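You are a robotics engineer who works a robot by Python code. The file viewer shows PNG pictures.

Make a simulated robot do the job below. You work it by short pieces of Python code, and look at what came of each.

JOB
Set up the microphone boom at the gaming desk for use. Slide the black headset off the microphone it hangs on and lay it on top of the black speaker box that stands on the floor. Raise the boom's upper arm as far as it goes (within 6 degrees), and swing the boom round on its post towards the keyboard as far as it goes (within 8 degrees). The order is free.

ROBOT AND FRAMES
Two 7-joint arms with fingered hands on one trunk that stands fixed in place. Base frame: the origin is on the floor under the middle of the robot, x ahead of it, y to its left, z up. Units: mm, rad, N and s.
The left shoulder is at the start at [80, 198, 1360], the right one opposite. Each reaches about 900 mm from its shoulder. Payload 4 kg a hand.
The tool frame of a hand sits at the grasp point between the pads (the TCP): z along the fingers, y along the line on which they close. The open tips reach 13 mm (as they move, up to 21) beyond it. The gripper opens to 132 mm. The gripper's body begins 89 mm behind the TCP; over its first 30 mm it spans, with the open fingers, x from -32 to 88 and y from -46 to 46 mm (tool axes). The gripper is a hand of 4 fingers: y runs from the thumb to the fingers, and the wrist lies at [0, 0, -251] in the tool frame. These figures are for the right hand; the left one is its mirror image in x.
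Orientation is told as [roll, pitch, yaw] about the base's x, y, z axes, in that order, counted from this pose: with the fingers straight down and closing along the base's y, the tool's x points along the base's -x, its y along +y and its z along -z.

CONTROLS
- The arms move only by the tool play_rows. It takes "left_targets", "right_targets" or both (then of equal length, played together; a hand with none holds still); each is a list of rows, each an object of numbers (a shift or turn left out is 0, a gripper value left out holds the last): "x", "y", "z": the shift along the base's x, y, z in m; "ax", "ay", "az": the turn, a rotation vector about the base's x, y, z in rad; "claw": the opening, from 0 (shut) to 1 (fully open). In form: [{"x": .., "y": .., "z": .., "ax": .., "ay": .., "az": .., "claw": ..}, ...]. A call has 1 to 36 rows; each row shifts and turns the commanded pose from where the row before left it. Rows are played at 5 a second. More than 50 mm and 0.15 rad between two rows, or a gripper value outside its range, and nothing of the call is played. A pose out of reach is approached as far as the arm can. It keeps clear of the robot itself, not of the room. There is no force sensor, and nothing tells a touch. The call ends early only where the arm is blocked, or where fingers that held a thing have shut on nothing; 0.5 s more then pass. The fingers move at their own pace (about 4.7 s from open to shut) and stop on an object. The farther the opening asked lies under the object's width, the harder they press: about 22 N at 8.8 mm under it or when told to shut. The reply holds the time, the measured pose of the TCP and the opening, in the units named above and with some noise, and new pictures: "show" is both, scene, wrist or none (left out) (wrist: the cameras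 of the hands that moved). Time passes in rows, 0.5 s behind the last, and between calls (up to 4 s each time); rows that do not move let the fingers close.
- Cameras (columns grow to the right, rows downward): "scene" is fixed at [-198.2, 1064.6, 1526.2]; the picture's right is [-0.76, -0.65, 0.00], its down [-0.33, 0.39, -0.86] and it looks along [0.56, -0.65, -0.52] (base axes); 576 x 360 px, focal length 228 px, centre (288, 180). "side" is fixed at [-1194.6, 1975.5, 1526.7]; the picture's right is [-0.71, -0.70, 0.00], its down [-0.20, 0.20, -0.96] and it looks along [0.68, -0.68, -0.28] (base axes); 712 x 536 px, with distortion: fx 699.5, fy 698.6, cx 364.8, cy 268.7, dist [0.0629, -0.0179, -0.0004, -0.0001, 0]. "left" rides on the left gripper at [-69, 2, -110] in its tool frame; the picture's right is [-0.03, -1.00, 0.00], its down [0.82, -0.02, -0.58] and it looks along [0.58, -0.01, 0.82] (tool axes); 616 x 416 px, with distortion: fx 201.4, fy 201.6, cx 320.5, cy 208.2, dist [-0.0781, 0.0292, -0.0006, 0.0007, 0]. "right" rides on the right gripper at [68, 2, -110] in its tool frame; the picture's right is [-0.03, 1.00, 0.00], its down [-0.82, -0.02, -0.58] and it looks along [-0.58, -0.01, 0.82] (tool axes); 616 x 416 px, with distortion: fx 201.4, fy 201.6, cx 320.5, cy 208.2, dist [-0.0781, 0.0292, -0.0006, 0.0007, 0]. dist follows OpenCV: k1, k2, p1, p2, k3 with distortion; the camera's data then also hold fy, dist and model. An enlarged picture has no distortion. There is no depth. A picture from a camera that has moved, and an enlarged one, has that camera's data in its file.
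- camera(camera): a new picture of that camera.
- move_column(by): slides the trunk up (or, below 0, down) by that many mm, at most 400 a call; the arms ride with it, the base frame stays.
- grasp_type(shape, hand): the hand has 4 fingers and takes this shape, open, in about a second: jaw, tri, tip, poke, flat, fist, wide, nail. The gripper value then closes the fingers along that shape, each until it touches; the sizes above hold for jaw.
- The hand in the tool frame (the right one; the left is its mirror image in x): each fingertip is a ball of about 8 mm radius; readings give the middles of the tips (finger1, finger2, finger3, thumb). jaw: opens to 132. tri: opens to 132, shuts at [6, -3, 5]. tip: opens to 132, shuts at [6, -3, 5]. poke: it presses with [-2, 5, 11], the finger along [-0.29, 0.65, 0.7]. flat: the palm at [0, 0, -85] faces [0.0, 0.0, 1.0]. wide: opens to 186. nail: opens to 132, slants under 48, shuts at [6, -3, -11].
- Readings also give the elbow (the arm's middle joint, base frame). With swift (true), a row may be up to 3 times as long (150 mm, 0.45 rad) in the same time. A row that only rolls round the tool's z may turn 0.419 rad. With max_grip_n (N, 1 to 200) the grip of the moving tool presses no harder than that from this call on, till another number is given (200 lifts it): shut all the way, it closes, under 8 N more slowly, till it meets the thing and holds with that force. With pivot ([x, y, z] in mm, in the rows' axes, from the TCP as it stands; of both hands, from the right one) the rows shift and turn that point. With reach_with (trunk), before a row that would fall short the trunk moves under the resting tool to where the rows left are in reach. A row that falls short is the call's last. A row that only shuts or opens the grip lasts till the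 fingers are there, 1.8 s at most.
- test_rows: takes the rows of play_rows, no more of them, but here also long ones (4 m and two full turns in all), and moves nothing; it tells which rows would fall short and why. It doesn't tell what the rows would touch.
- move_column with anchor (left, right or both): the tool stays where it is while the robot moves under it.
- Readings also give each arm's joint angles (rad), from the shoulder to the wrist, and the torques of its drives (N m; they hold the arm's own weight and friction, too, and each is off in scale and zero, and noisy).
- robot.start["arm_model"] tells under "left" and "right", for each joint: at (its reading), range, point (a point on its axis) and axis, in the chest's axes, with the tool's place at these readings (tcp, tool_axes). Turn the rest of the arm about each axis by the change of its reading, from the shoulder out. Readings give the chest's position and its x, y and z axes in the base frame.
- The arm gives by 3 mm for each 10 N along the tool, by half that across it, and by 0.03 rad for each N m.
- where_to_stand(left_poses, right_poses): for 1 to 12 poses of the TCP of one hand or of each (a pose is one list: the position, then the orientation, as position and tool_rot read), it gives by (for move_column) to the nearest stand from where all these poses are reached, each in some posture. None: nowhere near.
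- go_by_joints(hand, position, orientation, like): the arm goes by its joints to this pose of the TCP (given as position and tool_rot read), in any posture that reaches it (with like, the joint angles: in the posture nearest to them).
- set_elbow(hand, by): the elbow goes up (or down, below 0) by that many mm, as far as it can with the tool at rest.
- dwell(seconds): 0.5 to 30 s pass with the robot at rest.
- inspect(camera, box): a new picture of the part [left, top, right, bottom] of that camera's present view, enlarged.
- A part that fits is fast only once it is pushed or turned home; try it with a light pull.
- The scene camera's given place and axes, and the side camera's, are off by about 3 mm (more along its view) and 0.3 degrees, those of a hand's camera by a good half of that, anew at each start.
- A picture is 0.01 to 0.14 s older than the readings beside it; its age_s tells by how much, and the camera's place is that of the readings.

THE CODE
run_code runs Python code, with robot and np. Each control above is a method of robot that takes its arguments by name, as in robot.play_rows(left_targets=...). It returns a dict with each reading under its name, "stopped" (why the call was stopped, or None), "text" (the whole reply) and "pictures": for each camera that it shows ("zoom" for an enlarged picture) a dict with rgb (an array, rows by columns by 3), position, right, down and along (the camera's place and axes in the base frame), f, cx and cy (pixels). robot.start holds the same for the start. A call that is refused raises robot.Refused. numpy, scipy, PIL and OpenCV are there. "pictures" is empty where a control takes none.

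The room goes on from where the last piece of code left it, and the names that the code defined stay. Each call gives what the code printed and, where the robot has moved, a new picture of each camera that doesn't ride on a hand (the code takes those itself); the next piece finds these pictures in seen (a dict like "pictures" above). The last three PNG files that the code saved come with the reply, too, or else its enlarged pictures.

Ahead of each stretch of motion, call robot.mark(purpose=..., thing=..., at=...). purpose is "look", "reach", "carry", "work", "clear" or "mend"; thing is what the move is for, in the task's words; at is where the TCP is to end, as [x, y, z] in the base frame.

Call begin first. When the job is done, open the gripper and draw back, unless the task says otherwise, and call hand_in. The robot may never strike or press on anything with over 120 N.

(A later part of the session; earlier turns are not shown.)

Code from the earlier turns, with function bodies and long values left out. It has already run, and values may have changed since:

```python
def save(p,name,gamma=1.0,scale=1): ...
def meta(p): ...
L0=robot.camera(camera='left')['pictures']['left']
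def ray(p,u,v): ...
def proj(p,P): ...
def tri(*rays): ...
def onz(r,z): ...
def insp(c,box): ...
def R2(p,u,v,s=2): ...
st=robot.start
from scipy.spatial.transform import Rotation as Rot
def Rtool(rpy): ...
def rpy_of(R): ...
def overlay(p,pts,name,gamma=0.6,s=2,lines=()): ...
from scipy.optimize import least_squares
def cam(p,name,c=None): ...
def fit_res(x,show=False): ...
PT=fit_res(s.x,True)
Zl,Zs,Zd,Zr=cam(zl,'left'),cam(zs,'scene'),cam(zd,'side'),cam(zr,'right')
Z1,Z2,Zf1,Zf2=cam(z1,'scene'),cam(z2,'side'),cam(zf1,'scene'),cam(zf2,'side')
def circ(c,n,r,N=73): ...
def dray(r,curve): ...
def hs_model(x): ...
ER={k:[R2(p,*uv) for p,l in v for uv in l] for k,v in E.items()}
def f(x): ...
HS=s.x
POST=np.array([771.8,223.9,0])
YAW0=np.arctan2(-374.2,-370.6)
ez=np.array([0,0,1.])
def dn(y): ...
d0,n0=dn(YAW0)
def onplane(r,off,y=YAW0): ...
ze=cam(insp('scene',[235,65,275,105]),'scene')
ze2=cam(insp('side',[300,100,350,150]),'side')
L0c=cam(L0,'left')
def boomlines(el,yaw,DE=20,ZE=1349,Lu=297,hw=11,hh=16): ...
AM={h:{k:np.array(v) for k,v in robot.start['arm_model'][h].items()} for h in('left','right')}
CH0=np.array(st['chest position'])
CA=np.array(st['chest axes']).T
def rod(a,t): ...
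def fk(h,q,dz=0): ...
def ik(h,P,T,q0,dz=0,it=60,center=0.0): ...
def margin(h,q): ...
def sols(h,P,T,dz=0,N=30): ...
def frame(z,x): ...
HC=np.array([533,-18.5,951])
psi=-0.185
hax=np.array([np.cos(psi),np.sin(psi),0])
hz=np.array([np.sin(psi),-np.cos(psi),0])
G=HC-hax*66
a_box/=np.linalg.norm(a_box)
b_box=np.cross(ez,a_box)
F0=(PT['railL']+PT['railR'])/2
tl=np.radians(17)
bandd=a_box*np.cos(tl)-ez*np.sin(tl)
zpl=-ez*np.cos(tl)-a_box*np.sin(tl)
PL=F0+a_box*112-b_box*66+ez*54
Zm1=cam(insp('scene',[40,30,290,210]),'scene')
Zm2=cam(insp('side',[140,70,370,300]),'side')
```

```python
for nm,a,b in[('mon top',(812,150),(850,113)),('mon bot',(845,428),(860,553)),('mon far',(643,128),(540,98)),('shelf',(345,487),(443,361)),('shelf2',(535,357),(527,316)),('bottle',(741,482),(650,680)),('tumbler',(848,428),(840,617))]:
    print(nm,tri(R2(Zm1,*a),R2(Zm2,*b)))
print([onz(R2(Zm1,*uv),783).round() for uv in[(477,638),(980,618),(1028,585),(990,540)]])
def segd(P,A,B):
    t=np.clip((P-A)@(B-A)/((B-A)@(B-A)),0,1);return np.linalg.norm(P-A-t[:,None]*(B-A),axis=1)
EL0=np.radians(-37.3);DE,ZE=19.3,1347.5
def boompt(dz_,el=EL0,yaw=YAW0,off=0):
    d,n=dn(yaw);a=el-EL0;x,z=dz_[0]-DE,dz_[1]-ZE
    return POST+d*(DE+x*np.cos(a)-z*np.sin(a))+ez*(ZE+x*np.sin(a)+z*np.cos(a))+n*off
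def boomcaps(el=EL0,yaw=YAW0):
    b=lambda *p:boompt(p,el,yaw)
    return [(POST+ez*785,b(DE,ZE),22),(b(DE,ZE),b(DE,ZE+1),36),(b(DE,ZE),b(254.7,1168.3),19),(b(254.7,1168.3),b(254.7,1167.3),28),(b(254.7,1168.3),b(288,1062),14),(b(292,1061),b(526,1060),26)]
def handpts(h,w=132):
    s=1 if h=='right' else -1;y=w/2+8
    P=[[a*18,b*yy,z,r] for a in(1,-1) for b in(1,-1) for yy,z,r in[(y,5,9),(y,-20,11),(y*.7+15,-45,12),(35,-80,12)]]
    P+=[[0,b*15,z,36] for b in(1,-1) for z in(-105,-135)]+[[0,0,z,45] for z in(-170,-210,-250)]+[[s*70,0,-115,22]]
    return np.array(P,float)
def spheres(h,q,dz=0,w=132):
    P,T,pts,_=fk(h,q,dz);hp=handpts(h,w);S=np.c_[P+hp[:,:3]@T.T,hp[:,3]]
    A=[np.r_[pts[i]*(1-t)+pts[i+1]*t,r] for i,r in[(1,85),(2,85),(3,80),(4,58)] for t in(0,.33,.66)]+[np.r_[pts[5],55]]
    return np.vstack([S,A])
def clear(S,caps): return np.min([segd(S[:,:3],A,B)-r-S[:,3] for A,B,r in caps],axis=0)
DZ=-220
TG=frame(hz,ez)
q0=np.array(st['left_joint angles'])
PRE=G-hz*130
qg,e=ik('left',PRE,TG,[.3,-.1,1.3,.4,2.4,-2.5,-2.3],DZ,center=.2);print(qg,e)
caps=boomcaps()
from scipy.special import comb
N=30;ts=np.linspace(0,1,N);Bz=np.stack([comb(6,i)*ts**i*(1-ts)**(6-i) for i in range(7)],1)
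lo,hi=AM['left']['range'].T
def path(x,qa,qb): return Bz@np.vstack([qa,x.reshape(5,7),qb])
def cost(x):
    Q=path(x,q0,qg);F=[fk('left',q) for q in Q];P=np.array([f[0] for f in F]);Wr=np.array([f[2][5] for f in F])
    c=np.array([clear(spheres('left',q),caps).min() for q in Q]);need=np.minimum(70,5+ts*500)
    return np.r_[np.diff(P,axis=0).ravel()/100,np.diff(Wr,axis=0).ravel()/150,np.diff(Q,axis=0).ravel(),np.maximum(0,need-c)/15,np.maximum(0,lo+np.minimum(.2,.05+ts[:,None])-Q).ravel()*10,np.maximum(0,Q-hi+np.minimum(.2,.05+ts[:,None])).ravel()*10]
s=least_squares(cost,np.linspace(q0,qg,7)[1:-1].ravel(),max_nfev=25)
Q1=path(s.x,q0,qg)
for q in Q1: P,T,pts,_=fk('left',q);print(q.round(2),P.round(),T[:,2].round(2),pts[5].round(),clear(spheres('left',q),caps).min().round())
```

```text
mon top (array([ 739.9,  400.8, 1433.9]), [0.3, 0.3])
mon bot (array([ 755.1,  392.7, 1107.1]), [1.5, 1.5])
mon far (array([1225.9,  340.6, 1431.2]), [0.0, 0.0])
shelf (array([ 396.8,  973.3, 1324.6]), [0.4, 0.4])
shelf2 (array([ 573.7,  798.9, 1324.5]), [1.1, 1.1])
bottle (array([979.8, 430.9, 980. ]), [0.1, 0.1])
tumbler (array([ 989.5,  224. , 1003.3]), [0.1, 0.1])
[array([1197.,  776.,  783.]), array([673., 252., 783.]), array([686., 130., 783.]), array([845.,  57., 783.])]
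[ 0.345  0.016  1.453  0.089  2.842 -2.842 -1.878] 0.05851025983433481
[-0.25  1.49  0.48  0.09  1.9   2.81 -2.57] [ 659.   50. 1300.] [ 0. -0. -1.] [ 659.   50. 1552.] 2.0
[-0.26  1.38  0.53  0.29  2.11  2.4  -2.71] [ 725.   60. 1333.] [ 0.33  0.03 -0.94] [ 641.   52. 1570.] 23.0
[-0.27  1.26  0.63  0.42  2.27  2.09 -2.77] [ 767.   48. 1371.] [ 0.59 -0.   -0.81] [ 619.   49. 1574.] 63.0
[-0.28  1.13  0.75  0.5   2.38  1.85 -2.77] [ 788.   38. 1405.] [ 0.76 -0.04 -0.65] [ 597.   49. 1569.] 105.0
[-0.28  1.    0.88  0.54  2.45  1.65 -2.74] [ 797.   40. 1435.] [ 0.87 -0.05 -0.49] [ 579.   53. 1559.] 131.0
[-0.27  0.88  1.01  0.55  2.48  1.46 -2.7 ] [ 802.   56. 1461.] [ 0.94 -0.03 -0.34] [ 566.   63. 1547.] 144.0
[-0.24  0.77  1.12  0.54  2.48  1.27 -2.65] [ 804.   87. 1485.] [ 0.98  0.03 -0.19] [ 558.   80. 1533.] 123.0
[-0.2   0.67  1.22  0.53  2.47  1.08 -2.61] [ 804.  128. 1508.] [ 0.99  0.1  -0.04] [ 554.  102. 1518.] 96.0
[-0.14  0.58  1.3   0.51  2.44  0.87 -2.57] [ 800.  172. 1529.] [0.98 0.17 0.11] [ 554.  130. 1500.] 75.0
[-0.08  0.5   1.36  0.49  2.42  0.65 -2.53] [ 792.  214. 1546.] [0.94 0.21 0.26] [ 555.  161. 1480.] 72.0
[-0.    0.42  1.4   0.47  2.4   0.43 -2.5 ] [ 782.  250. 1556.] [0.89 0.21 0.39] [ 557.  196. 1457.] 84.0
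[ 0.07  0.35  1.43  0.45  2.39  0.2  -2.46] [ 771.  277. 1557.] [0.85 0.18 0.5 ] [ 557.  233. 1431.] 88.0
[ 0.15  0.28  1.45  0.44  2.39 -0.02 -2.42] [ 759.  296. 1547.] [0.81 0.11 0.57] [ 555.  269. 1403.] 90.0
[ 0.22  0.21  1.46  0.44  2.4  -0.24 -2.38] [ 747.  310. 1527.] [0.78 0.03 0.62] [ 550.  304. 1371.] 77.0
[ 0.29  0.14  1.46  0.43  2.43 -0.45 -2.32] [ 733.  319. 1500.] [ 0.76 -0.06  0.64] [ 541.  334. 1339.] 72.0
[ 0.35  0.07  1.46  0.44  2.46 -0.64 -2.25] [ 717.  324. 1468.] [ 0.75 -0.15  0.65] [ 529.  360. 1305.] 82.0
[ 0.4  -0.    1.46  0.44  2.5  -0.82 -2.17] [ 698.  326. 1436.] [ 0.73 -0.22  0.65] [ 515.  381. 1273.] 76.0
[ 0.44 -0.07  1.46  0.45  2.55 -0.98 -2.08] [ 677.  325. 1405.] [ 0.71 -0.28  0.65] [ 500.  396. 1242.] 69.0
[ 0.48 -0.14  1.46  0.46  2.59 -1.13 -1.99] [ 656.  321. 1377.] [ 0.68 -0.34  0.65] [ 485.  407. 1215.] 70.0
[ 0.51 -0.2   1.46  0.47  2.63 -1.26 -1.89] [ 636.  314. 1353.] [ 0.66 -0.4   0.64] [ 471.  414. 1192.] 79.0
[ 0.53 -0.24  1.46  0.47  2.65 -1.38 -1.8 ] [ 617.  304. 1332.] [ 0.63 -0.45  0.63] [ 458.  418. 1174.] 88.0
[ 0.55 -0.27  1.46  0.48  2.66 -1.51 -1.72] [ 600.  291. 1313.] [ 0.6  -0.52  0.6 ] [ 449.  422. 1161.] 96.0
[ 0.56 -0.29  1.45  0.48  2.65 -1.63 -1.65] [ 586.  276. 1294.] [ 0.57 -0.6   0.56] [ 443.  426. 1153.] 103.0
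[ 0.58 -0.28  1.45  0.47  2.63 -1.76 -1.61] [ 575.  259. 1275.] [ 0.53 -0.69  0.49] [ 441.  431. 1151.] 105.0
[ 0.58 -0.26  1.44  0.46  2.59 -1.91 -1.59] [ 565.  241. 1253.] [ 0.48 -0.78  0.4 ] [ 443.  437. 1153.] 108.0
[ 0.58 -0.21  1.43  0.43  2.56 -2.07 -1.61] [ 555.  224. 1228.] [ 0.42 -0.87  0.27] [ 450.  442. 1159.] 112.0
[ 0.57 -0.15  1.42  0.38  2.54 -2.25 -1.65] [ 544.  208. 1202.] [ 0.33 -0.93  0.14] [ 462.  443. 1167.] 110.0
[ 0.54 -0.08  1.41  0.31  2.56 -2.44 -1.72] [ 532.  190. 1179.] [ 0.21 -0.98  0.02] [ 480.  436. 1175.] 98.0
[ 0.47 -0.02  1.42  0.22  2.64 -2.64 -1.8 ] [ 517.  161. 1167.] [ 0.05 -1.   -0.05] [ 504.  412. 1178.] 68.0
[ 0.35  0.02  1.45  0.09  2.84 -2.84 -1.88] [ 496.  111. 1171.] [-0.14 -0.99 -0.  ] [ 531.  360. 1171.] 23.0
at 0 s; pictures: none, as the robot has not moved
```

```python
print('mon bot',tri(R2(Zm1,845,428),R2(Zm2,860,553),R2(L0c,72,266)))
mon=[(np.array([745+k*60,398-k*7,1105.]),np.array([745+k*60,398-k*7,1435.]),25) for k in range(4)]
caps=boomcaps()+mon
PRE=G-hz*120-hax*10;TPRE=rod(ez,0.2)@TG
qg,e=ik('left',PRE,TPRE,[.3,-.1,1.3,.4,2.4,-2.5,-2.3],DZ,center=.2);print(qg,e,clear(spheres('left',qg,0,100),caps).min())
def cost(x):
    Q=path(x,q0,qg);F=[fk('left',q) for q in Q];P=np.array([f[0] for f in F]);Wr=np.array([f[2][5] for f in F])
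    c=np.array([clear(spheres('left',q,0,132-32*min(1,3*t)),caps).min() for q,t in zip(Q,ts)]);need=np.minimum(np.minimum(70,2+ts*400),40+(1-ts)*300)
    mg=np.minimum(.2,.05+ts[:,None])
    return np.r_[np.diff(P,axis=0).ravel()/60,np.diff(Wr,axis=0).ravel()/150,np.diff(Q,axis=0).ravel(),np.maximum(0,need-c)/20,np.maximum(0,lo+mg-Q).ravel()*10,np.maximum(0,Q-hi+mg).ravel()*10]
qm=np.array([0,-.3,1.4,1.3,2.2,0,-2.4]);print(fk('left',qm)[0])
init=np.array([[-.3,1.2,.8,.7,2,2.7,-2.5],[-.2,0,1.4,1.5,2.1,1.5,-2.5],qm,[.4,-.6,1.4,1.2,2.2,-1.2,-2.3],[.5,-.3,1.4,.6,2.4,-2.2,-2.2]])
s=least_squares(cost,init.ravel(),max_nfev=25)
Q1=path(s.x,q0,qg)
for q in Q1: P,T,pts,_=fk('left',q);print(q.round(2),P.round(),T[:,2].round(2),pts[5].round(),clear(spheres('left',q),caps).min().round())
```

```text
mon bot (array([ 660.3,  455.5, 1131.9]), [16.4, 11.5, 17.4])
[ 0.399 -0.282  1.454  0.53   2.646 -2.548 -1.978] 7.324505963020916e-06 49.83279342608759
[ 599.85   197.908 1541.505]
[-0.25  1.49  0.48  0.09  1.9   2.81 -2.57] [ 659.   50. 1300.] [ 0. -0. -1.] [ 659.   50. 1552.] 2.0
[-0.28  1.3   0.68  0.2   1.86  2.76 -2.58] [ 670.   44. 1312.] [ 0.16  0.02 -0.99] [ 630.   38. 1560.] 16.0
[-0.33  1.11  0.86  0.34  1.84  2.68 -2.6 ] [ 674.   36. 1322.] [ 0.32  0.05 -0.95] [ 594.   23. 1559.] 30.0
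[-0.38  0.92  1.01  0.48  1.84  2.56 -2.62] [ 674.   30. 1330.] [ 0.47  0.08 -0.88] [ 556.   10. 1551.] 41.0
[-0.43  0.73  1.12  0.62  1.85  2.41 -2.64] [ 670.   26. 1336.] [ 0.6   0.11 -0.79] [ 518.   -1. 1535.] 54.0
[-0.47  0.55  1.21  0.76  1.87  2.24 -2.66] [ 665.   25. 1342.] [ 0.72  0.13 -0.68] [ 483.   -7. 1513.] 68.0
[-0.51  0.37  1.28  0.89  1.89  2.05 -2.68] [ 659.   26. 1348.] [ 0.82  0.14 -0.55] [ 453.  -10. 1487.] 83.0
[-0.54  0.2   1.33  1.01  1.93  1.85 -2.69] [ 654.   30. 1354.] [ 0.9   0.15 -0.42] [ 428.   -9. 1458.] 89.0
[-0.55  0.04  1.37  1.11  1.96  1.63 -2.71] [ 648.   33. 1360.] [ 0.95  0.15 -0.27] [ 409.   -4. 1428.] 79.0
[-0.55 -0.11  1.39  1.2   2.    1.41 -2.71] [ 642.   37. 1367.] [ 0.98  0.13 -0.12] [ 395.    4. 1398.] 70.0
[-0.54 -0.25  1.4   1.28  2.04  1.18 -2.71] [ 634.   39. 1372.] [1.   0.1  0.02] [ 384.   15. 1368.] 63.0
[-0.52 -0.37  1.4   1.34  2.07  0.94 -2.71] [ 626.   42. 1376.] [0.99 0.05 0.15] [ 377.   30. 1339.] 59.0
[-0.48 -0.49  1.4   1.39  2.11  0.71 -2.7 ] [ 616.   44. 1377.] [ 0.97 -0.02  0.26] [ 373.   48. 1312.] 57.0
[-0.42 -0.58  1.39  1.42  2.15  0.47 -2.68] [ 605.   46. 1376.] [ 0.93 -0.09  0.36] [ 371.   68. 1286.] 55.0
[-0.36 -0.67  1.38  1.44  2.18  0.23 -2.66] [ 593.   49. 1373.] [ 0.89 -0.16  0.44] [ 370.   90. 1263.] 55.0
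[-0.28 -0.73  1.38  1.44  2.22  0.   -2.64] [ 580.   53. 1368.] [ 0.83 -0.24  0.49] [ 370.  113. 1243.] 56.0
[-0.2  -0.78  1.38  1.43  2.25 -0.22 -2.61] [ 567.   57. 1361.] [ 0.78 -0.32  0.54] [ 371.  138. 1226.] 54.0
[-0.12 -0.81  1.38  1.41  2.28 -0.45 -2.57] [ 554.   63. 1353.] [ 0.72 -0.4   0.56] [ 372.  163. 1211.] 53.0
[-0.03 -0.82  1.38  1.39  2.31 -0.66 -2.53] [ 541.   69. 1345.] [ 0.66 -0.48  0.58] [ 374.  189. 1200.] 55.0
[ 0.06 -0.82  1.39  1.35  2.34 -0.87 -2.49] [ 530.   76. 1335.] [ 0.61 -0.55  0.57] [ 377.  215. 1191.] 57.0
[ 0.14 -0.81  1.4   1.3   2.37 -1.08 -2.44] [ 519.   84. 1324.] [ 0.55 -0.62  0.56] [ 381.  240. 1184.] 58.0
[ 0.22 -0.78  1.41  1.24  2.4  -1.27 -2.4 ] [ 510.   91. 1311.] [ 0.5  -0.69  0.52] [ 386.  266. 1180.] 59.0
[ 0.29 -0.74  1.42  1.17  2.43 -1.46 -2.35] [ 503.   99. 1297.] [ 0.44 -0.76  0.48] [ 391.  290. 1178.] 60.0
[ 0.35 -0.69  1.43  1.1   2.46 -1.64 -2.29] [ 497.  106. 1282.] [ 0.39 -0.82  0.42] [ 398.  312. 1177.] 60.0
[ 0.39 -0.63  1.44  1.01  2.49 -1.81 -2.24] [ 492.  113. 1265.] [ 0.34 -0.87  0.35] [ 406.  332. 1177.] 59.0
[ 0.42 -0.57  1.45  0.92  2.52 -1.98 -2.19] [ 488.  118. 1247.] [ 0.29 -0.92  0.28] [ 416.  349. 1177.] 59.0
[ 0.44 -0.5   1.46  0.83  2.56 -2.13 -2.14] [ 485.  122. 1228.] [ 0.23 -0.95  0.21] [ 428.  361. 1176.] 58.0
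[ 0.44 -0.43  1.46  0.73  2.59 -2.28 -2.08] [ 483.  122. 1209.] [ 0.16 -0.98  0.14] [ 443.  368. 1175.] 56.0
[ 0.43 -0.35  1.46  0.63  2.62 -2.42 -2.03] [ 482.  120. 1190.] [ 0.09 -0.99  0.07] [ 459.  369. 1173.] 49.0
[ 0.4  -0.28  1.45  0.53  2.65 -2.55 -1.98] [ 480.  113. 1171.] [ 0.02 -1.   -0.  ] [ 477.  365. 1171.] 41.0
at 0 s; pictures: none, as the robot has not moved
```

```python
from scipy.spatial.transform import Slerp
from scipy.interpolate import CubicSpline,PchipInterpolator
cur=robot.start
def pose(h,r=None):
    r=cur if r is None else r
    return np.array(r[h+'_position'],float),Rtool(r[h+'_tool_rot'])
def rows(start,poses,claw=None):
    out=[];p,t=start
    for i,(P,T) in enumerate(poses):
        dp=(np.array(P)-p)/1000;w=Rot.from_matrix(T@t.T).as_rotvec()
        r=dict(x=float(dp[0]),y=float(dp[1]),z=float(dp[2]),ax=float(w[0]),ay=float(w[1]),az=float(w[2]))
        if claw is not None: r['claw']=float(claw if np.isscalar(claw) else claw[i])
        out.append(r);p,t=np.array(P),T
    return out
def lim(rs): return round(max(np.linalg.norm([r['x'],r['y'],r['z']]) for r in rs)*1000,1),round(max(np.linalg.norm([r['ax'],r['ay'],r['az']]) for r in rs),3),len(rs)
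off=pose('left')[0]-fk('left',q0)[0]
PS=[]
for i,q in enumerate(Q1[1:],1):
    P,T,_,_=fk('left',q);t=i/29
    lift=np.array([-8,0,14])*min(1,i/1.5)*(1-t)
    PS.append((P+off*(1-t)+lift,Rot.from_matrix(T).as_matrix()))
Lr=rows(pose('left'),PS,102/132);print(lim(Lr))
pr,tr=pose('right')
def bez(ctrl,t):
    n=len(ctrl)-1;return sum(comb(n,i)*t**i*(1-t)**(n-i)*np.array(c,float) for i,c in enumerate(ctrl))
def ease(t): return t*t*(3-2*t)
RS=[]
for i in range(1,30):
    t=ease(min(1,i/22));RS.append((bez([pr,[520,-215,1150],[430,-420,1150],[240,-640,1150]],t),rod(ez,-1.2*t**1.6)@tr))
Rr=rows((pr,tr),RS);print(lim(Rr))
q=np.array(st['right_joint angles'])
chair=[(np.array([620,-430,1050.]),np.array([620,-560,1300.]),35),(np.array([620,-430,1050.]),np.array([600,-300,880.]),35),(np.array([700,-460,1150.]),np.array([800,-560,1150.]),75)]
for P,T in RS[::2]:
    q,e=ik('right',P,T,q,center=.1);S=spheres('right',q);print(P.round(),clear(S,caps).min().round(),clear(S,chair).min().round())
r=robot.test_rows(left_targets=Lr,right_targets=Rr);print(r['text']);print(r.keys())
```

```text
(np.float64(22.2), np.float64(0.207), 29)
(np.float64(46.2), np.float64(0.097), 29)
[ 678. -198. 1105.] 104.0 103.0
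[ 657. -202. 1111.] 103.0 101.0
[ 620. -214. 1120.] 111.0 97.0
[ 575. -240. 1130.] 108.0 97.0
[ 525. -283. 1138.] 122.0 77.0
[ 471. -343. 1144.] 151.0 77.0
[ 416. -413. 1148.] 171.0 81.0
[ 362. -487. 1149.] 208.0 115.0
[ 310. -554. 1150.] 229.0 181.0
[ 268. -607. 1150.] 233.0 243.0
[ 243. -636. 1150.] 236.0 278.0
[ 240. -640. 1150.] 236.0 283.0
[ 240. -640. 1150.] 236.0 283.0
[ 240. -640. 1150.] 236.0 283.0
[ 240. -640. 1150.] 236.0 283.0
left hand would fall short: row 20 (row 20: the arm would meet the robot's body; short by 6.0 mm and 0.035 rad; another posture of the arm reaches the last pose; with reach_with the robot looks for a place from which the rows are in reach)
right hand would fall short: row 9, 10, 11, 12, 13, 14, 15, 16, 17, 18, 19, 20, 21, 22, 23, 24, 25, 26, 27, 28, 29 (row 9: joint 3, 6 at its end (1 is at the shoulder); short by 29.0 mm and 0.052 rad; the last pose is in reach with the trunk moved by 50.0 mm; with reach_with the robot looks for a place from which the rows are in reach)
left fingertips at the last pose, as now bent (base frame): [[404.0, 108.0, 1152.0], [404.0, 108.0, 1188.0], [552.0, 111.0, 1189.0], [552.0, 111.0, 1153.0]]
right fingertips at the last pose, as now bent (base frame): [[301.0, -596.0, 1146.0], [314.0, -629.0, 1146.0], [176.0, -683.0, 1146.0], [163.0, -649.0, 1146.0]]
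dict_keys(['stopped', 'text', 'left hand would fall short', 'right hand would fall short', 'left fingertips at the last pose, as now bent (base frame)', 'right fingertips at the last pose, as now bent (base frame)', 'pictures'])
at 0 s; pictures: scene, side
```

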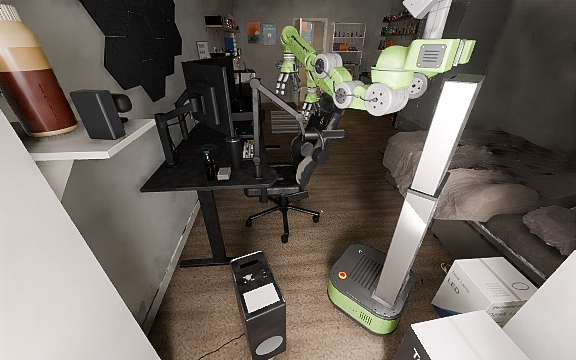

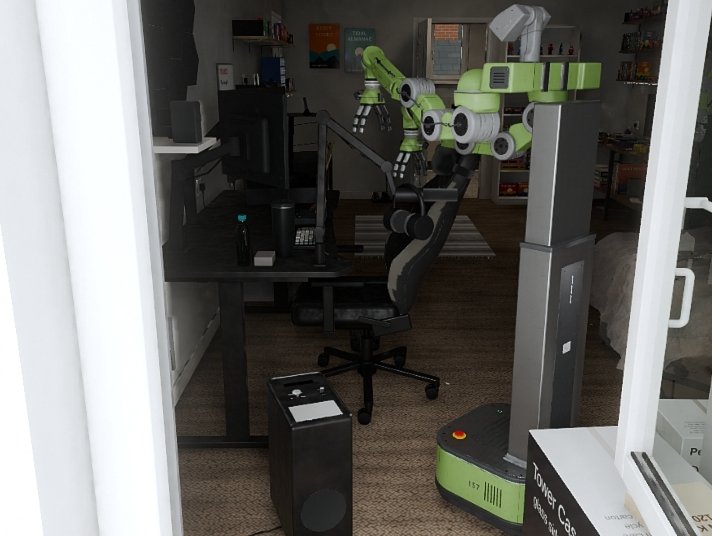

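```python
def cost2(x):
    Q=path(x,q0,qg)
    Wr=np.array([fk('left',q)[2][5] for q in Q])
    return np.r_[cost(x),np.maximum(0,-0.5-Q[:,1])*20,np.maximum(0,385-np.linalg.norm(Wr[:,:2]-[80,198],axis=1))/15]
s=least_squares(cost2,s.x,max_nfev=15);Q1=path(s.x,q0,qg);X1=s.x
def resample(fn,n=None,dp=42,da=0.135,M=300,smooth=0.25):
    tt=np.linspace(0,1,M);ps=[fn(t) for t in tt]
    d=[max(np.linalg.norm(b[0]-a[0])/dp,Rot.from_matrix(b[1]@a[1].T).magnitude()/da) for a,b in zip(ps,ps[1:])]
    S=np.r_[0,np.cumsum(d)];n=n or int(np.ceil(S[-1]+1))
    w=np.ones(n)
    if n>3: w[0]=w[-1]=.5
    u=np.cumsum(w)/w.sum()
    return [fn(np.interp(k*S[-1],S,tt)) for k in u]
ctrl=np.vstack([q0,X1.reshape(5,7),qg])
def fL(t):
    P,T,_,_=fk('left',bez(ctrl,t))
    return P+off*(1-t)+np.array([-8,0,14])*min(1,t*20)*(1-t),Rot.from_matrix(T).as_matrix()
PS=resample(fL);Lr=rows(pose('left'),PS,102/132);print(lim(Lr))
q=q0
for P,T in PS:
    q,e=ik('left',P,T,q,center=.05);S=spheres('left',q,0,110);c=clear(S,caps);print(q.round(2),round(e,3),P.round(),T[:,2].round(2),c.min().round(),c.argmin())
n=len(PS);RS=[]
for i in range(1,n+1):
    t=ease(min(1,i/24));RS.append((bez([pr,[540,-205,1140],[470,-420,1130],[260,-690,1110]],t),rod(ez,-1.2*t**1.6)@rod([0,1,0],-0.4*(1-(1-t)**4))@tr))
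Rr=rows((pr,tr),RS);print(lim(Rr))
q=np.array(st['right_joint angles'])
for P,T in RS[:24:2]:
    q,e=ik('right',P,T,q,center=.1);S=spheres('right',q);print(P.round(),q.round(2),round(e,3),clear(S,caps).min().round(),clear(S,chair).min().round())
qR=q
r=robot.test_rows(left_targets=Lr,right_targets=Rr);print(r['text'])
```

```text
(np.float64(41.3), np.float64(0.134), 36)
[-0.26  1.45  0.52  0.11  1.93  2.75 -2.56] 0.0 [ 666.   46. 1304.] [ 0.05  0.01 -1.  ] 14.0 8
[-0.28  1.33  0.7   0.11  1.95  2.68 -2.59] 0.0 [ 669.   43. 1314.] [ 0.15  0.01 -0.99] 27.0 0
[-0.3   1.21  0.86  0.15  1.97  2.61 -2.62] 0.0 [ 672.   39. 1324.] [ 0.25  0.02 -0.97] 34.0 0
[-0.32  1.09  0.98  0.21  1.99  2.54 -2.65] 0.0 [ 675.   36. 1330.] [ 0.35  0.02 -0.94] 40.0 0
[-0.34  0.96  1.09  0.29  2.02  2.45 -2.67] 0.0 [ 679.   33. 1334.] [ 0.45  0.02 -0.9 ] 45.0 0
[-0.35  0.83  1.17  0.39  2.05  2.35 -2.68] 0.0 [ 682.   31. 1338.] [ 0.54  0.02 -0.84] 52.0 0
[-0.37  0.71  1.24  0.48  2.08  2.24 -2.69] 0.0 [ 684.   30. 1341.] [ 0.63  0.02 -0.78] 59.0 0
[-0.39  0.59  1.29  0.59  2.12  2.12 -2.7 ] 0.0 [ 687.   29. 1344.] [ 0.71  0.02 -0.7 ] 67.0 0
[-0.4   0.47  1.33  0.7   2.15  1.99 -2.7 ] 0.0 [ 688.   29. 1348.] [ 0.79  0.02 -0.62] 74.0 0
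[-0.41  0.36  1.34  0.8   2.19  1.86 -2.71] 0.0 [ 690.   30. 1352.] [ 0.85  0.02 -0.53] 82.0 0
[-0.42  0.26  1.34  0.91  2.23  1.72 -2.71] 0.0 [ 691.   31. 1357.] [ 0.9   0.01 -0.43] 91.0 0
[-0.42  0.17  1.33  1.01  2.27  1.57 -2.71] 0.0 [ 692.   32. 1362.] [ 0.95  0.   -0.32] 92.0 4
[-0.42  0.09  1.31  1.09  2.31  1.41 -2.71] 0.0 [ 692.   32. 1368.] [ 0.98 -0.01 -0.21] 89.0 5
[-0.41  0.03  1.28  1.17  2.35  1.24 -2.71] 0.0 [ 692.   33. 1374.] [ 0.99 -0.03 -0.1 ] 87.0 5
[-0.4  -0.03  1.24  1.23  2.4   1.07 -2.71] 0.0 [ 690.   33. 1381.] [ 1.   -0.05  0.01] 85.0 6
[-0.39 -0.07  1.21  1.27  2.45  0.89 -2.71] 0.0 [ 687.   33. 1388.] [ 0.99 -0.07  0.12] 82.0 6
[-0.37 -0.12  1.18  1.3   2.51  0.71 -2.72] 0.0 [ 682.   32. 1394.] [ 0.97 -0.11  0.23] 80.0 6
[-0.34 -0.16  1.16  1.31  2.58  0.51 -2.75] 0.0 [ 676.   32. 1399.] [ 0.93 -0.15  0.33] 78.0 6
[-0.31 -0.21  1.18  1.29  2.7   0.31 -2.82] 0.0 [ 668.   33. 1403.] [ 0.89 -0.19  0.42] 77.0 6
[-0.28 -0.39  1.46  1.04  2.84  0.01 -2.86] 0.001 [ 657.   33. 1406.] [ 0.83 -0.24  0.5 ] 75.0 6
[-0.24 -0.49  1.61  0.87  2.71 -0.24 -2.67] 0.0 [ 645.   35. 1407.] [ 0.77 -0.29  0.57] 74.0 6
[-0.2  -0.48  1.55  0.91  2.6  -0.4  -2.54] 0.0 [ 632.   36. 1406.] [ 0.7  -0.35  0.62] 73.0 6
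[-0.15 -0.46  1.47  0.96  2.54 -0.55 -2.47] 0.0 [ 618.   39. 1404.] [ 0.63 -0.41  0.66] 73.0 6
[-0.1  -0.44  1.4   1.01  2.5  -0.69 -2.43] 0.0 [ 603.   42. 1400.] [ 0.56 -0.47  0.68] 74.0 6
[-0.05 -0.42  1.34  1.06  2.48 -0.84 -2.4 ] 0.0 [ 588.   45. 1393.] [ 0.5  -0.54  0.68] 75.0 14
[ 0.01 -0.4   1.29  1.09  2.47 -0.99 -2.38] 0.0 [ 573.   49. 1385.] [ 0.44 -0.6   0.67] 72.0 14
[ 0.06 -0.38  1.24  1.13  2.46 -1.13 -2.36] 0.0 [ 558.   54. 1374.] [ 0.38 -0.66  0.64] 70.0 14
[ 0.12 -0.36  1.2   1.16  2.46 -1.27 -2.35] 0.0 [ 544.   60. 1362.] [ 0.33 -0.73  0.6 ] 70.0 14
[ 0.17 -0.34  1.16  1.18  2.47 -1.42 -2.34] 0.0 [ 531.   67. 1347.] [ 0.29 -0.78  0.55] 72.0 14
[ 0.23 -0.32  1.13  1.2   2.48 -1.57 -2.32] 0.0 [ 518.   76. 1329.] [ 0.25 -0.84  0.48] 75.0 13
[ 0.29 -0.3   1.09  1.22  2.51 -1.74 -2.31] 0.0 [ 504.   85. 1308.] [ 0.21 -0.89  0.4 ] 76.0 13
[ 0.35 -0.27  1.06  1.22  2.55 -1.93 -2.26] 0.0 [ 491.   96. 1278.] [ 0.17 -0.94  0.31] 74.0 12
[ 0.39 -0.23  1.01  1.19  2.62 -2.16 -2.16] 0.0 [ 480.  106. 1240.] [ 0.11 -0.97  0.2 ] 65.0 12
[ 0.4  -0.18  0.98  1.14  2.67 -2.34 -2.02] 0.0 [ 477.  111. 1206.] [ 0.06 -0.99  0.11] 52.0 12
[ 0.4  -0.14  0.96  1.09  2.69 -2.46 -1.87] 0.0 [ 479.  113. 1181.] [ 0.03 -1.    0.03] 46.0 12
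[ 0.4  -0.12  0.95  1.06  2.69 -2.51 -1.8 ] 0.0 [ 480.  113. 1171.] [ 0.02 -1.   -0.  ] 47.0 12
(np.float64(46.2), np.float64(0.09), 36)
[ 678. -198. 1105.] [0.   0.9  0.49 0.61 2.04 2.65 0.46] 0.0 101.0 104.0
[ 663. -200. 1108.] [0.   0.71 0.71 0.65 2.   2.69 0.43] 0.0 88.0 102.0
[ 636. -208. 1114.] [0.02 0.45 0.98 0.74 1.97 2.72 0.42] 0.0 76.0 100.0
[ 601. -227. 1121.] [0.05 0.18 1.2  0.87 1.97 2.71 0.45] 0.0 75.0 97.0
[ 562. -262. 1126.] [ 0.12 -0.07  1.37  1.02  1.98  2.69  0.48] 0.0 88.0 84.0
[ 519. -314. 1128.] [ 0.25 -0.27  1.47  1.16  1.98  2.68  0.5 ] 0.0 112.0 85.0
[ 473. -380. 1128.] [ 0.42 -0.39  1.51  1.27  2.    2.66  0.49] 0.0 140.0 119.0
[ 424. -455. 1125.] [ 0.64 -0.42  1.5   1.3   2.04  2.64  0.48] 0.0 167.0 103.0
[ 374. -532. 1121.] [ 0.86 -0.35  1.45  1.27  2.09  2.6   0.49] 0.0 192.0 137.0
[ 326. -601. 1116.] [ 1.04 -0.22  1.37  1.2   2.15  2.54  0.52] 0.0 210.0 195.0
[ 286. -656. 1113.] [ 1.16 -0.08  1.28  1.12  2.2   2.47  0.58] 0.0 222.0 251.0
[ 263. -686. 1110.] [1.22 0.   1.22 1.07 2.23 2.42 0.62] 0.0 230.0 286.0
left hand would fall short: row 20 (row 20: joint 5 at its end (1 is at the shoulder); short by 4.0 mm and 0.052 rad; another posture of the arm reaches the last pose; with reach_with the robot looks for a place from which the rows are in reach)
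left fingertips at the last pose, as now bent (base frame): [[404.0, 109.0, 1152.0], [404.0, 109.0, 1188.0], [552.0, 111.0, 1188.0], [552.0, 111.0, 1152.0]]
right fingertips at the last pose, as now bent (base frame): [[322.0, -649.0, 1099.0], [334.0, -680.0, 1113.0], [196.0, -733.0, 1113.0], [184.0, -703.0, 1099.0]]
at 0 s; pictures: scene, side
```

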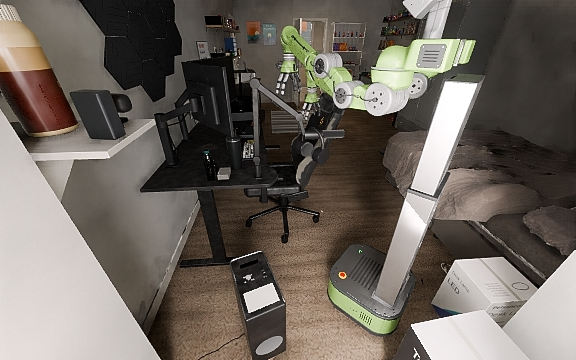

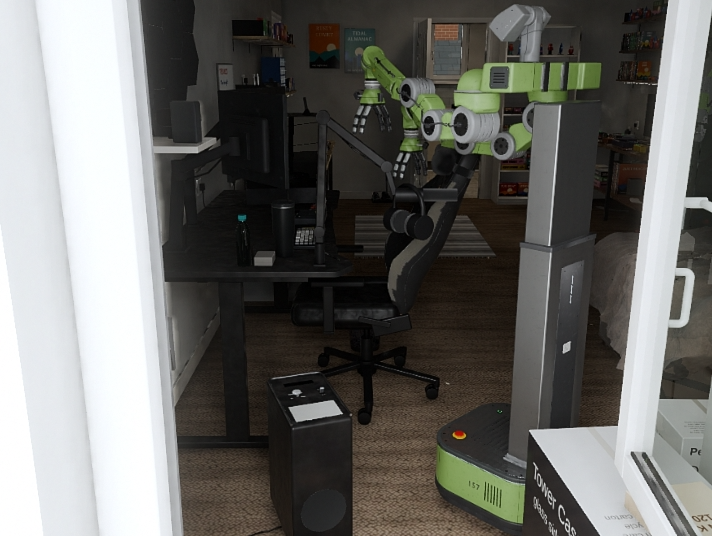

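```python
def mk(dl,d5):
    c=ctrl.copy();c[2:5,4]+=d5;c[2:5,6]-=d5
    def f(t):
        q=bez(c,t);P,T,pts,_=fk('left',q);B=rod([np.sin(q[0]),-np.cos(q[0]),0],dl*np.sin(np.pi*t)**2)
        P=pts[5]+B@(P-pts[5])-ez*200*(dl)*np.sin(np.pi*t)**2;T=B@T
        return P+off*(1-t)+np.array([-8,0,14])*min(1,t*20)*(1-t),Rot.from_matrix(T).as_matrix()
    return resample(f,36)
for dl,d5 in[(0.05,0),(0.1,0),(0.15,0),(0,-.4),(0.05,-.4),(0.1,-.4)]:
    PS=mk(dl,d5);Lr=rows(pose('left'),PS,102/132);q=q0;cm=[]
    for P,T in PS:
        q,e=ik('left',P,T,q,center=.05);cm.append(clear(spheres('left',q,0,110),caps).min().round())
    print(dl,d5,lim(Lr),min(cm[5:]),q.round(2),robot.test_rows(left_targets=Lr,right_targets=Rr)['text'].split('\n')[0])
```

```text
0.05 0 (np.float64(41.0), np.float64(0.135), 36) 46.0 [ 0.4  -0.07  0.84  1.16  2.7  -2.5  -1.77] every row is in reach
0.1 0 (np.float64(40.2), np.float64(0.136), 36) 46.0 [ 0.4   0.09  0.5   1.42  2.71 -2.47 -1.71] every row is in reach
0.15 0 (np.float64(39.1), np.float64(0.137), 36) 46.0 [ 0.4   0.27  0.13  1.67  2.71 -2.45 -1.66] every row is in reach
0 -0.4 (np.float64(37.9), np.float64(0.131), 36) 30.0 [ 0.4  -0.14  1.02  1.01  2.69 -2.51 -1.82] every row is in reach
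0.05 -0.4 (np.float64(37.3), np.float64(0.132), 36) 30.0 [ 0.4  -0.12  0.96  1.06  2.69 -2.51 -1.8 ] every row is in reach
0.1 -0.4 (np.float64(36.5), np.float64(0.132), 36) 28.0 [ 0.4   0.    0.68  1.29  2.7  -2.49 -1.74] every row is in reach
at 0 s; pictures: scene, side
```

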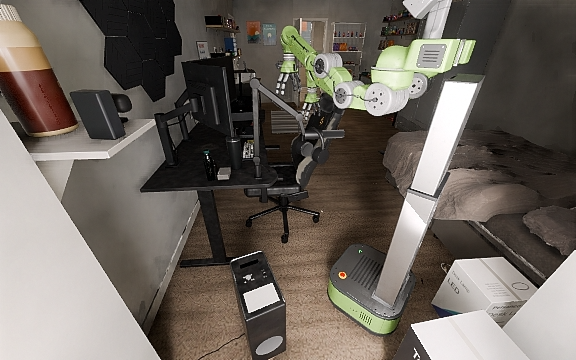

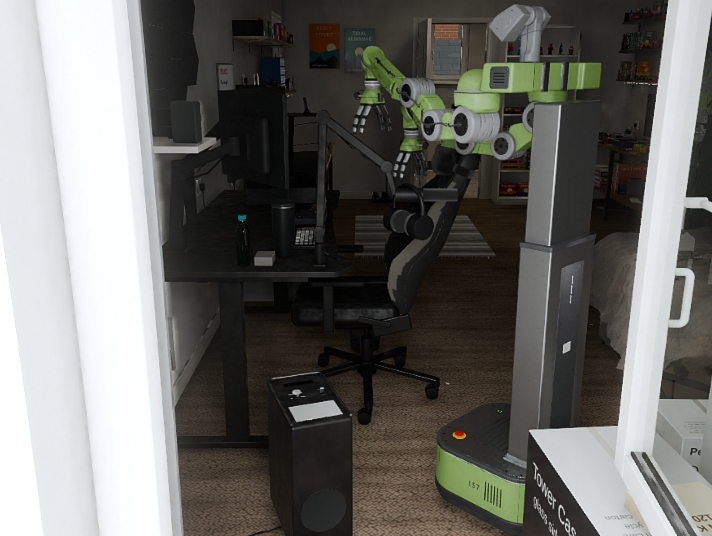

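```python
PS=mk(0.1,0);Lr=rows(pose('left'),PS,102/132)
def show(r,h='left'):
    global cur;cur=r
    print('t',r['time'],'stop',r['stopped'],r[h+'_position'],r[h+'_tool_rot'],'w',r[h+'_gripper_width'],'\n q',r[h+'_joint angles'],'\n tq',r[h+'_joint torques'],'\n tips',r[h+'_fingertips'],'chest',r['chest position'])
robot.mark(purpose='reach',thing='black headset',at=[float(v) for v in PS[-1][0]])
r=robot.play_rows(left_targets=Lr,right_targets=Rr);show(r);show(r,'right');print(PS[-1][0],rpy_of(PS[-1][1]))
L1=cam(robot.camera(camera='left')['pictures']['left'],'left');overlay(L1,[],'a.png',lines=list(hs_model(HS).values())+boomlines(EL0,YAW0,DE,ZE,296))
```

```text
t 8.3 stop None [478.4, 112.9, 1170.9] [-0.143, 1.566, 1.449] w 99.4 
 q [0.405, -0.016, 0.695, 1.297, 2.702, -2.489, -1.735] 
 tq [0.55, 11.12, 11.71, 5.84, 0.9, 0.7, 0.12] 
 tips [[-17.7, 59.4, 5.7], [17.4, 58.8, 5.4], [17.7, -59.1, 4.5], [-18.0, -59.2, 5.5]] chest [2.0, 0.2, 1359.9]
t 8.3 stop None [257.6, -688.2, 1109.4] [0.001, -0.405, -1.197] w 131.8 
 q [1.232, 0.0, 1.213, 1.084, 2.229, 2.424, 0.618] 
 tq [-0.51, 10.41, 18.13, 6.96, -0.24, 0.01, -0.11] 
 tips [[18.1, 74.0, 3.9], [-17.2, 73.8, 4.9], [-18.1, -74.2, 5.6], [18.6, -74.3, 4.6]] chest [2.0, 0.2, 1359.9]
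[ 480.37   113.431 1171.   ] [-0.948  1.571  0.638]
at 8 s; pictures: scene, side, a.png
```

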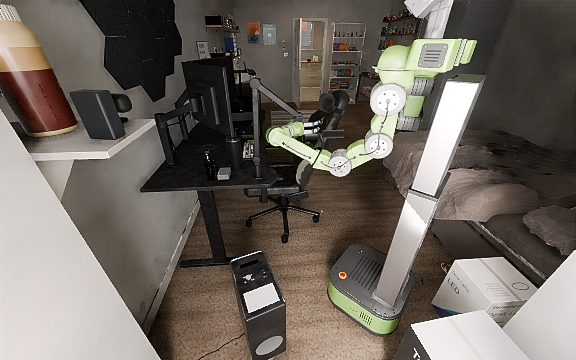

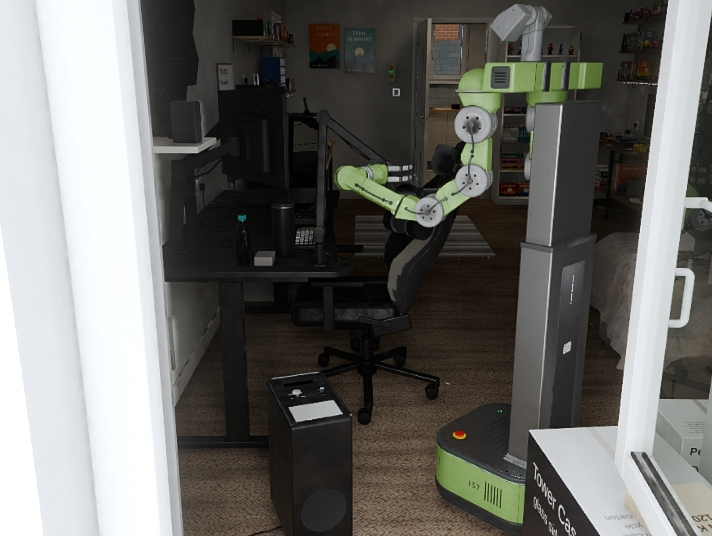

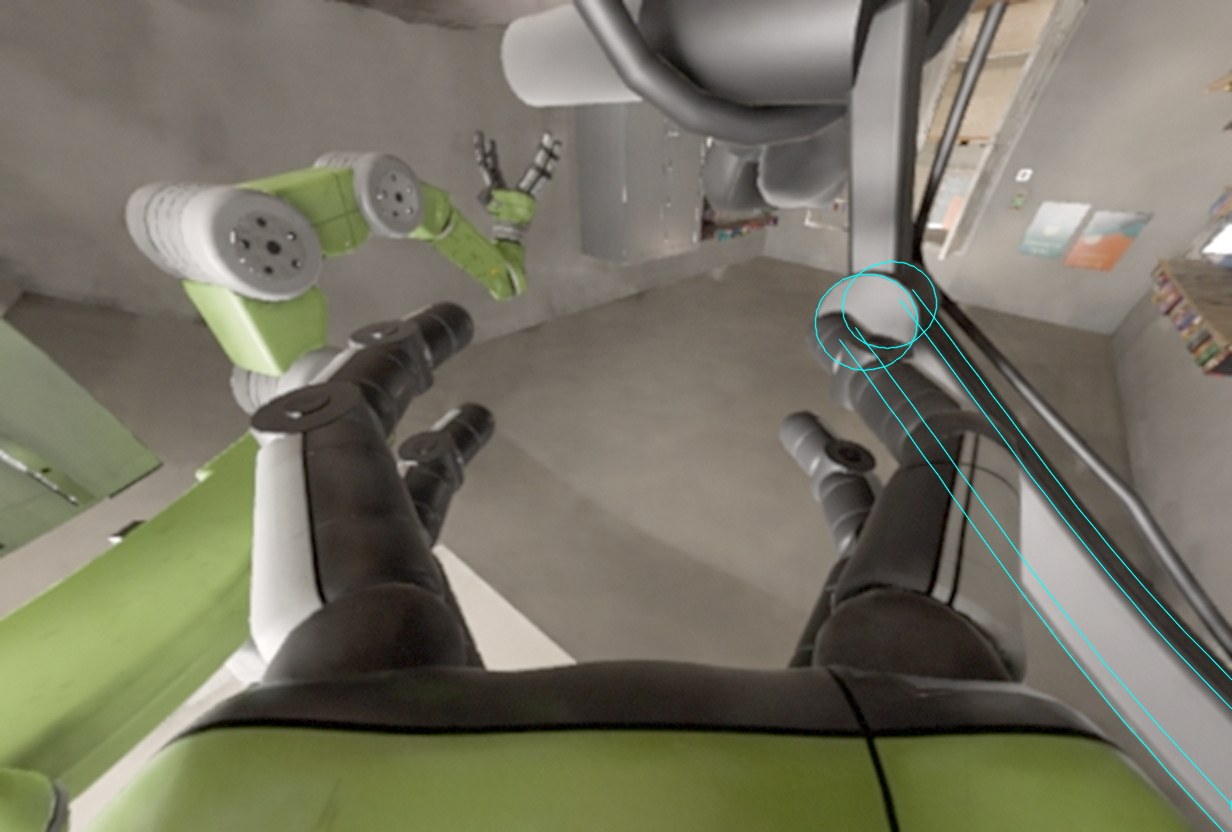

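```python
robot.mark(purpose='reach',thing='black headset',at=[478,113,951])
r=robot.move_column(by=-220);show(r)
L2=cam(robot.camera(camera='left')['pictures']['left'],'left');overlay(L2,[G],'a.png',lines=list(hs_model(HS).values())+boomlines(EL0,YAW0,DE,ZE,296))
```

```text
t 12.5 stop None [478.8, 113.4, 951.0] [-0.193, 1.566, 1.398] w 99.4 
 q [0.403, -0.014, 0.691, 1.292, 2.7, -2.492, -1.742] 
 tq [1.4, 11.39, 11.57, 6.61, 0.81, 0.7, 0.12] 
 tips [[-17.7, 59.4, 5.7], [17.4, 58.8, 5.4], [17.7, -59.1, 4.5], [-18.0, -59.2, 5.5]] chest [2.3, -0.8, 1143.1]
at 12 s; pictures: scene, side, a.png
```

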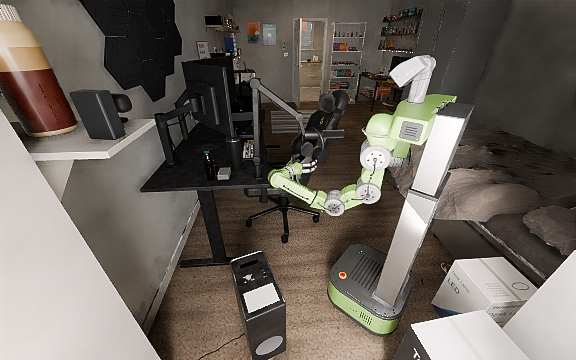

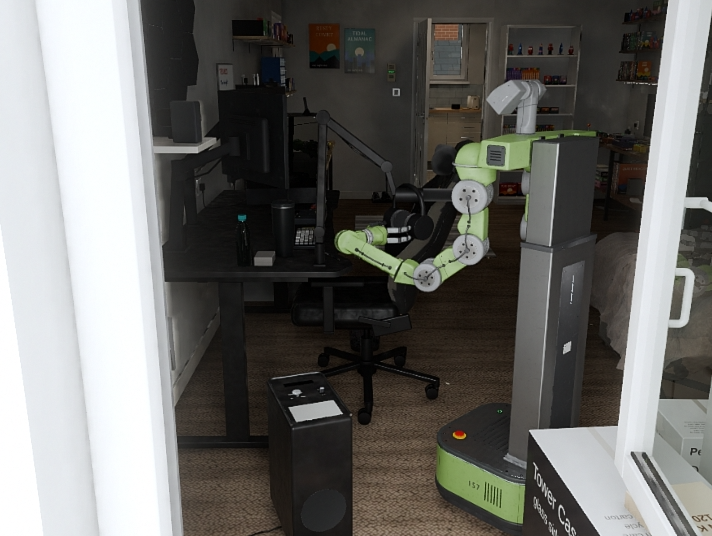

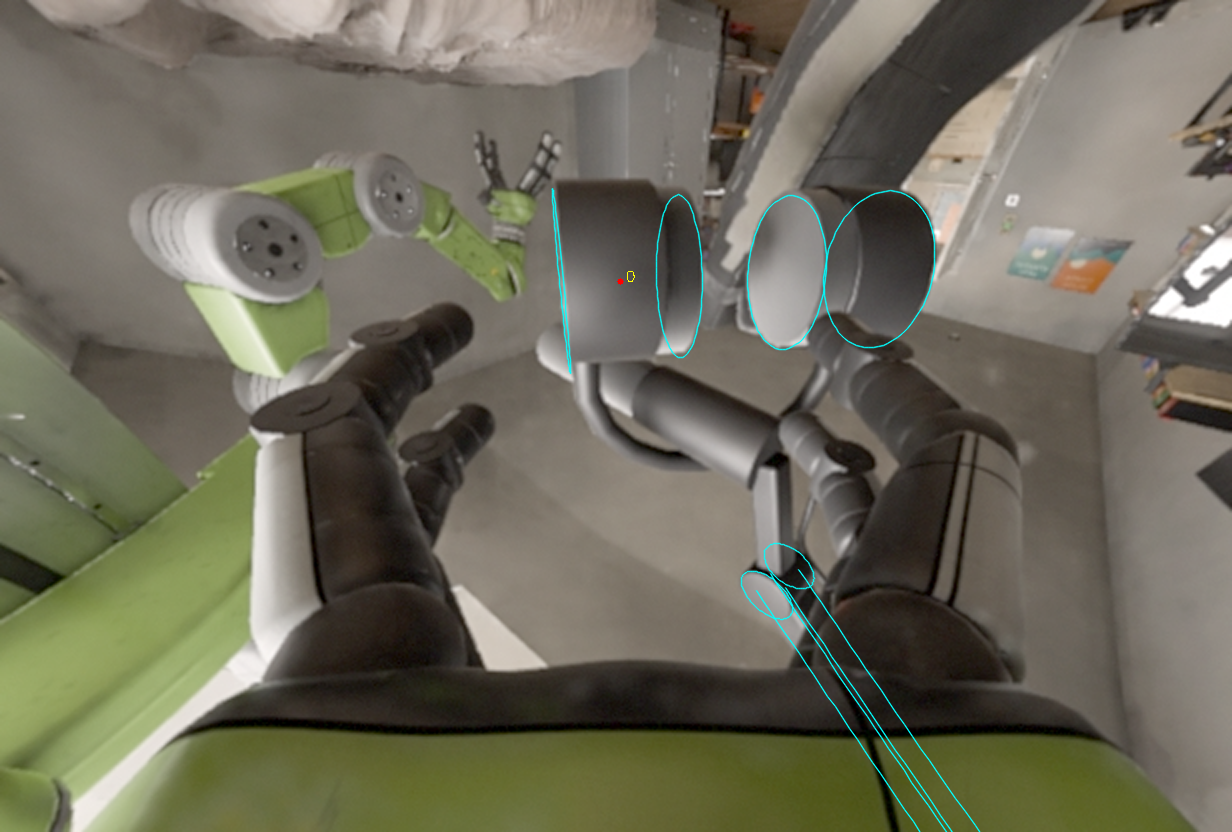

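```python
Z=cam(insp('left',[255,70,485,250]),'left');overlay(Z,[G],'a.png',lines=list(hs_model(HS).values()))
def line(a,b,n=None,dp=40,da=0.13,rot_by=1.0,ctrl=None):
    sl=Slerp([0,1],Rot.from_matrix([a[1],b[1]]));c=[a[0]]+list(ctrl or [])+[b[0]]
    return resample(lambda t:(bez(c,t),sl(min(1,t/rot_by)).as_matrix()),n,dp,da,M=80)
GP=G-hz*3+ez*4
AP=line(pose('left'),(GP,TG),dp=22,rot_by=0.55,ctrl=[GP-hz*70])
print(robot.test_rows(left_targets=rows(pose('left'),AP))['text'])
```

```text
every row is in reach
left fingertips at the last pose, as now bent (base frame): [[410.0, 3.0, 936.0], [410.0, 3.0, 972.0], [526.0, -20.0, 972.0], [525.0, -21.0, 936.0]]
at 12 s; pictures: scene, side, a.png
```

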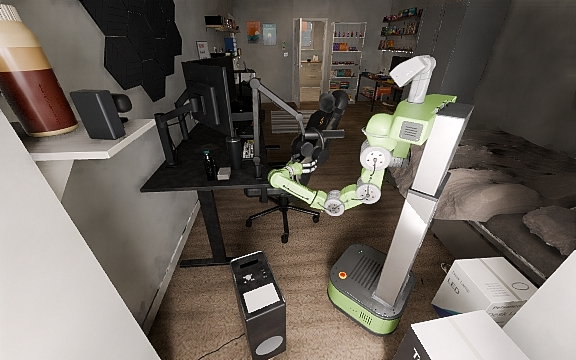

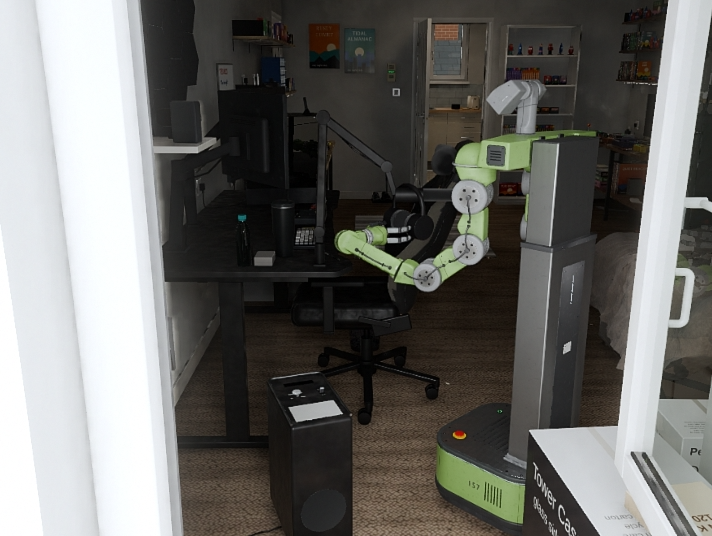

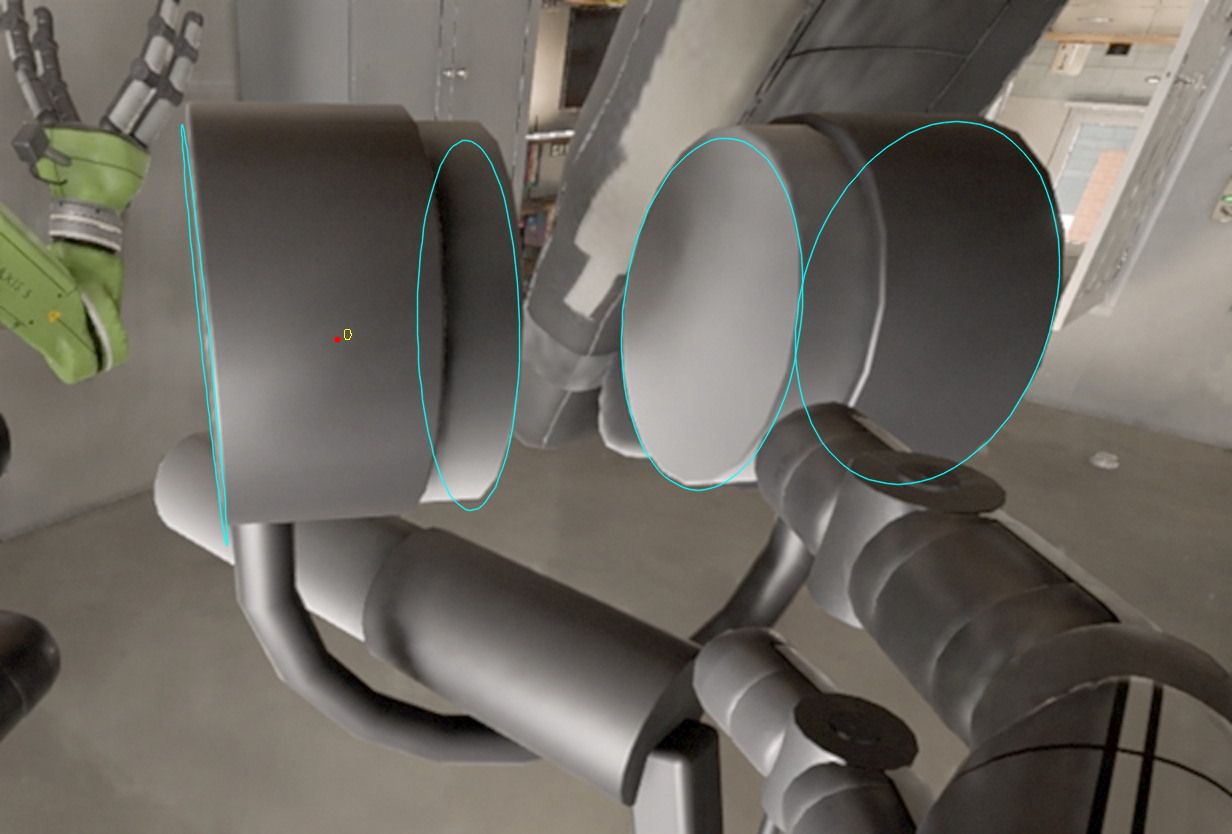

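```python
E2={'no':[(187,105),(229,524)],'ni':[(478,122),(514,200),(519,320),(504,450),(480,499)],'fi':[(725,127),(658,190),(623,340),(650,445),(697,485),(768,420),(801,250),(780,160)],'fo':[(985,115),(1050,180),(1063,240)]}
ER2={k:[R2(Z,*uv) for uv in v] for k,v in E2.items()}
def f(x):
    m=hs_model(x);return [dray(r,m[k]) for k in ER for r in ER[k]]+[2*dray(r,m[k]) for k in ER2 for r in ER2[k]]
s=least_squares(f,HS,x_scale=[1,1,1,.01,.01,1,1,1,1]);print(s.x.round(3),np.std(s.fun),np.abs(s.fun).max());HS2=s.x
print(tri(R2(Z,266,521),R2(Zs,634,443),R2(Zd,745,715),R2(Zl,525,565)))
overlay(Z,[G],'a.png',lines=list(hs_model(HS2).values()))
zz=cam(insp('side',[360,155,480,245]),'side');overlay(zz,[G],'b.png',lines=list(hs_model(HS2).values()))
```

```text
[533.919 -19.748 949.408  -0.181   0.009  98.371  33.53   48.833  45.495] 1.3847235228022257 3.400972879711744
(array([447.6,  -3.6, 998.6]), [2.6, 1.2, 1.3, 1.8])
at 12 s; pictures: a.png, b.png
```

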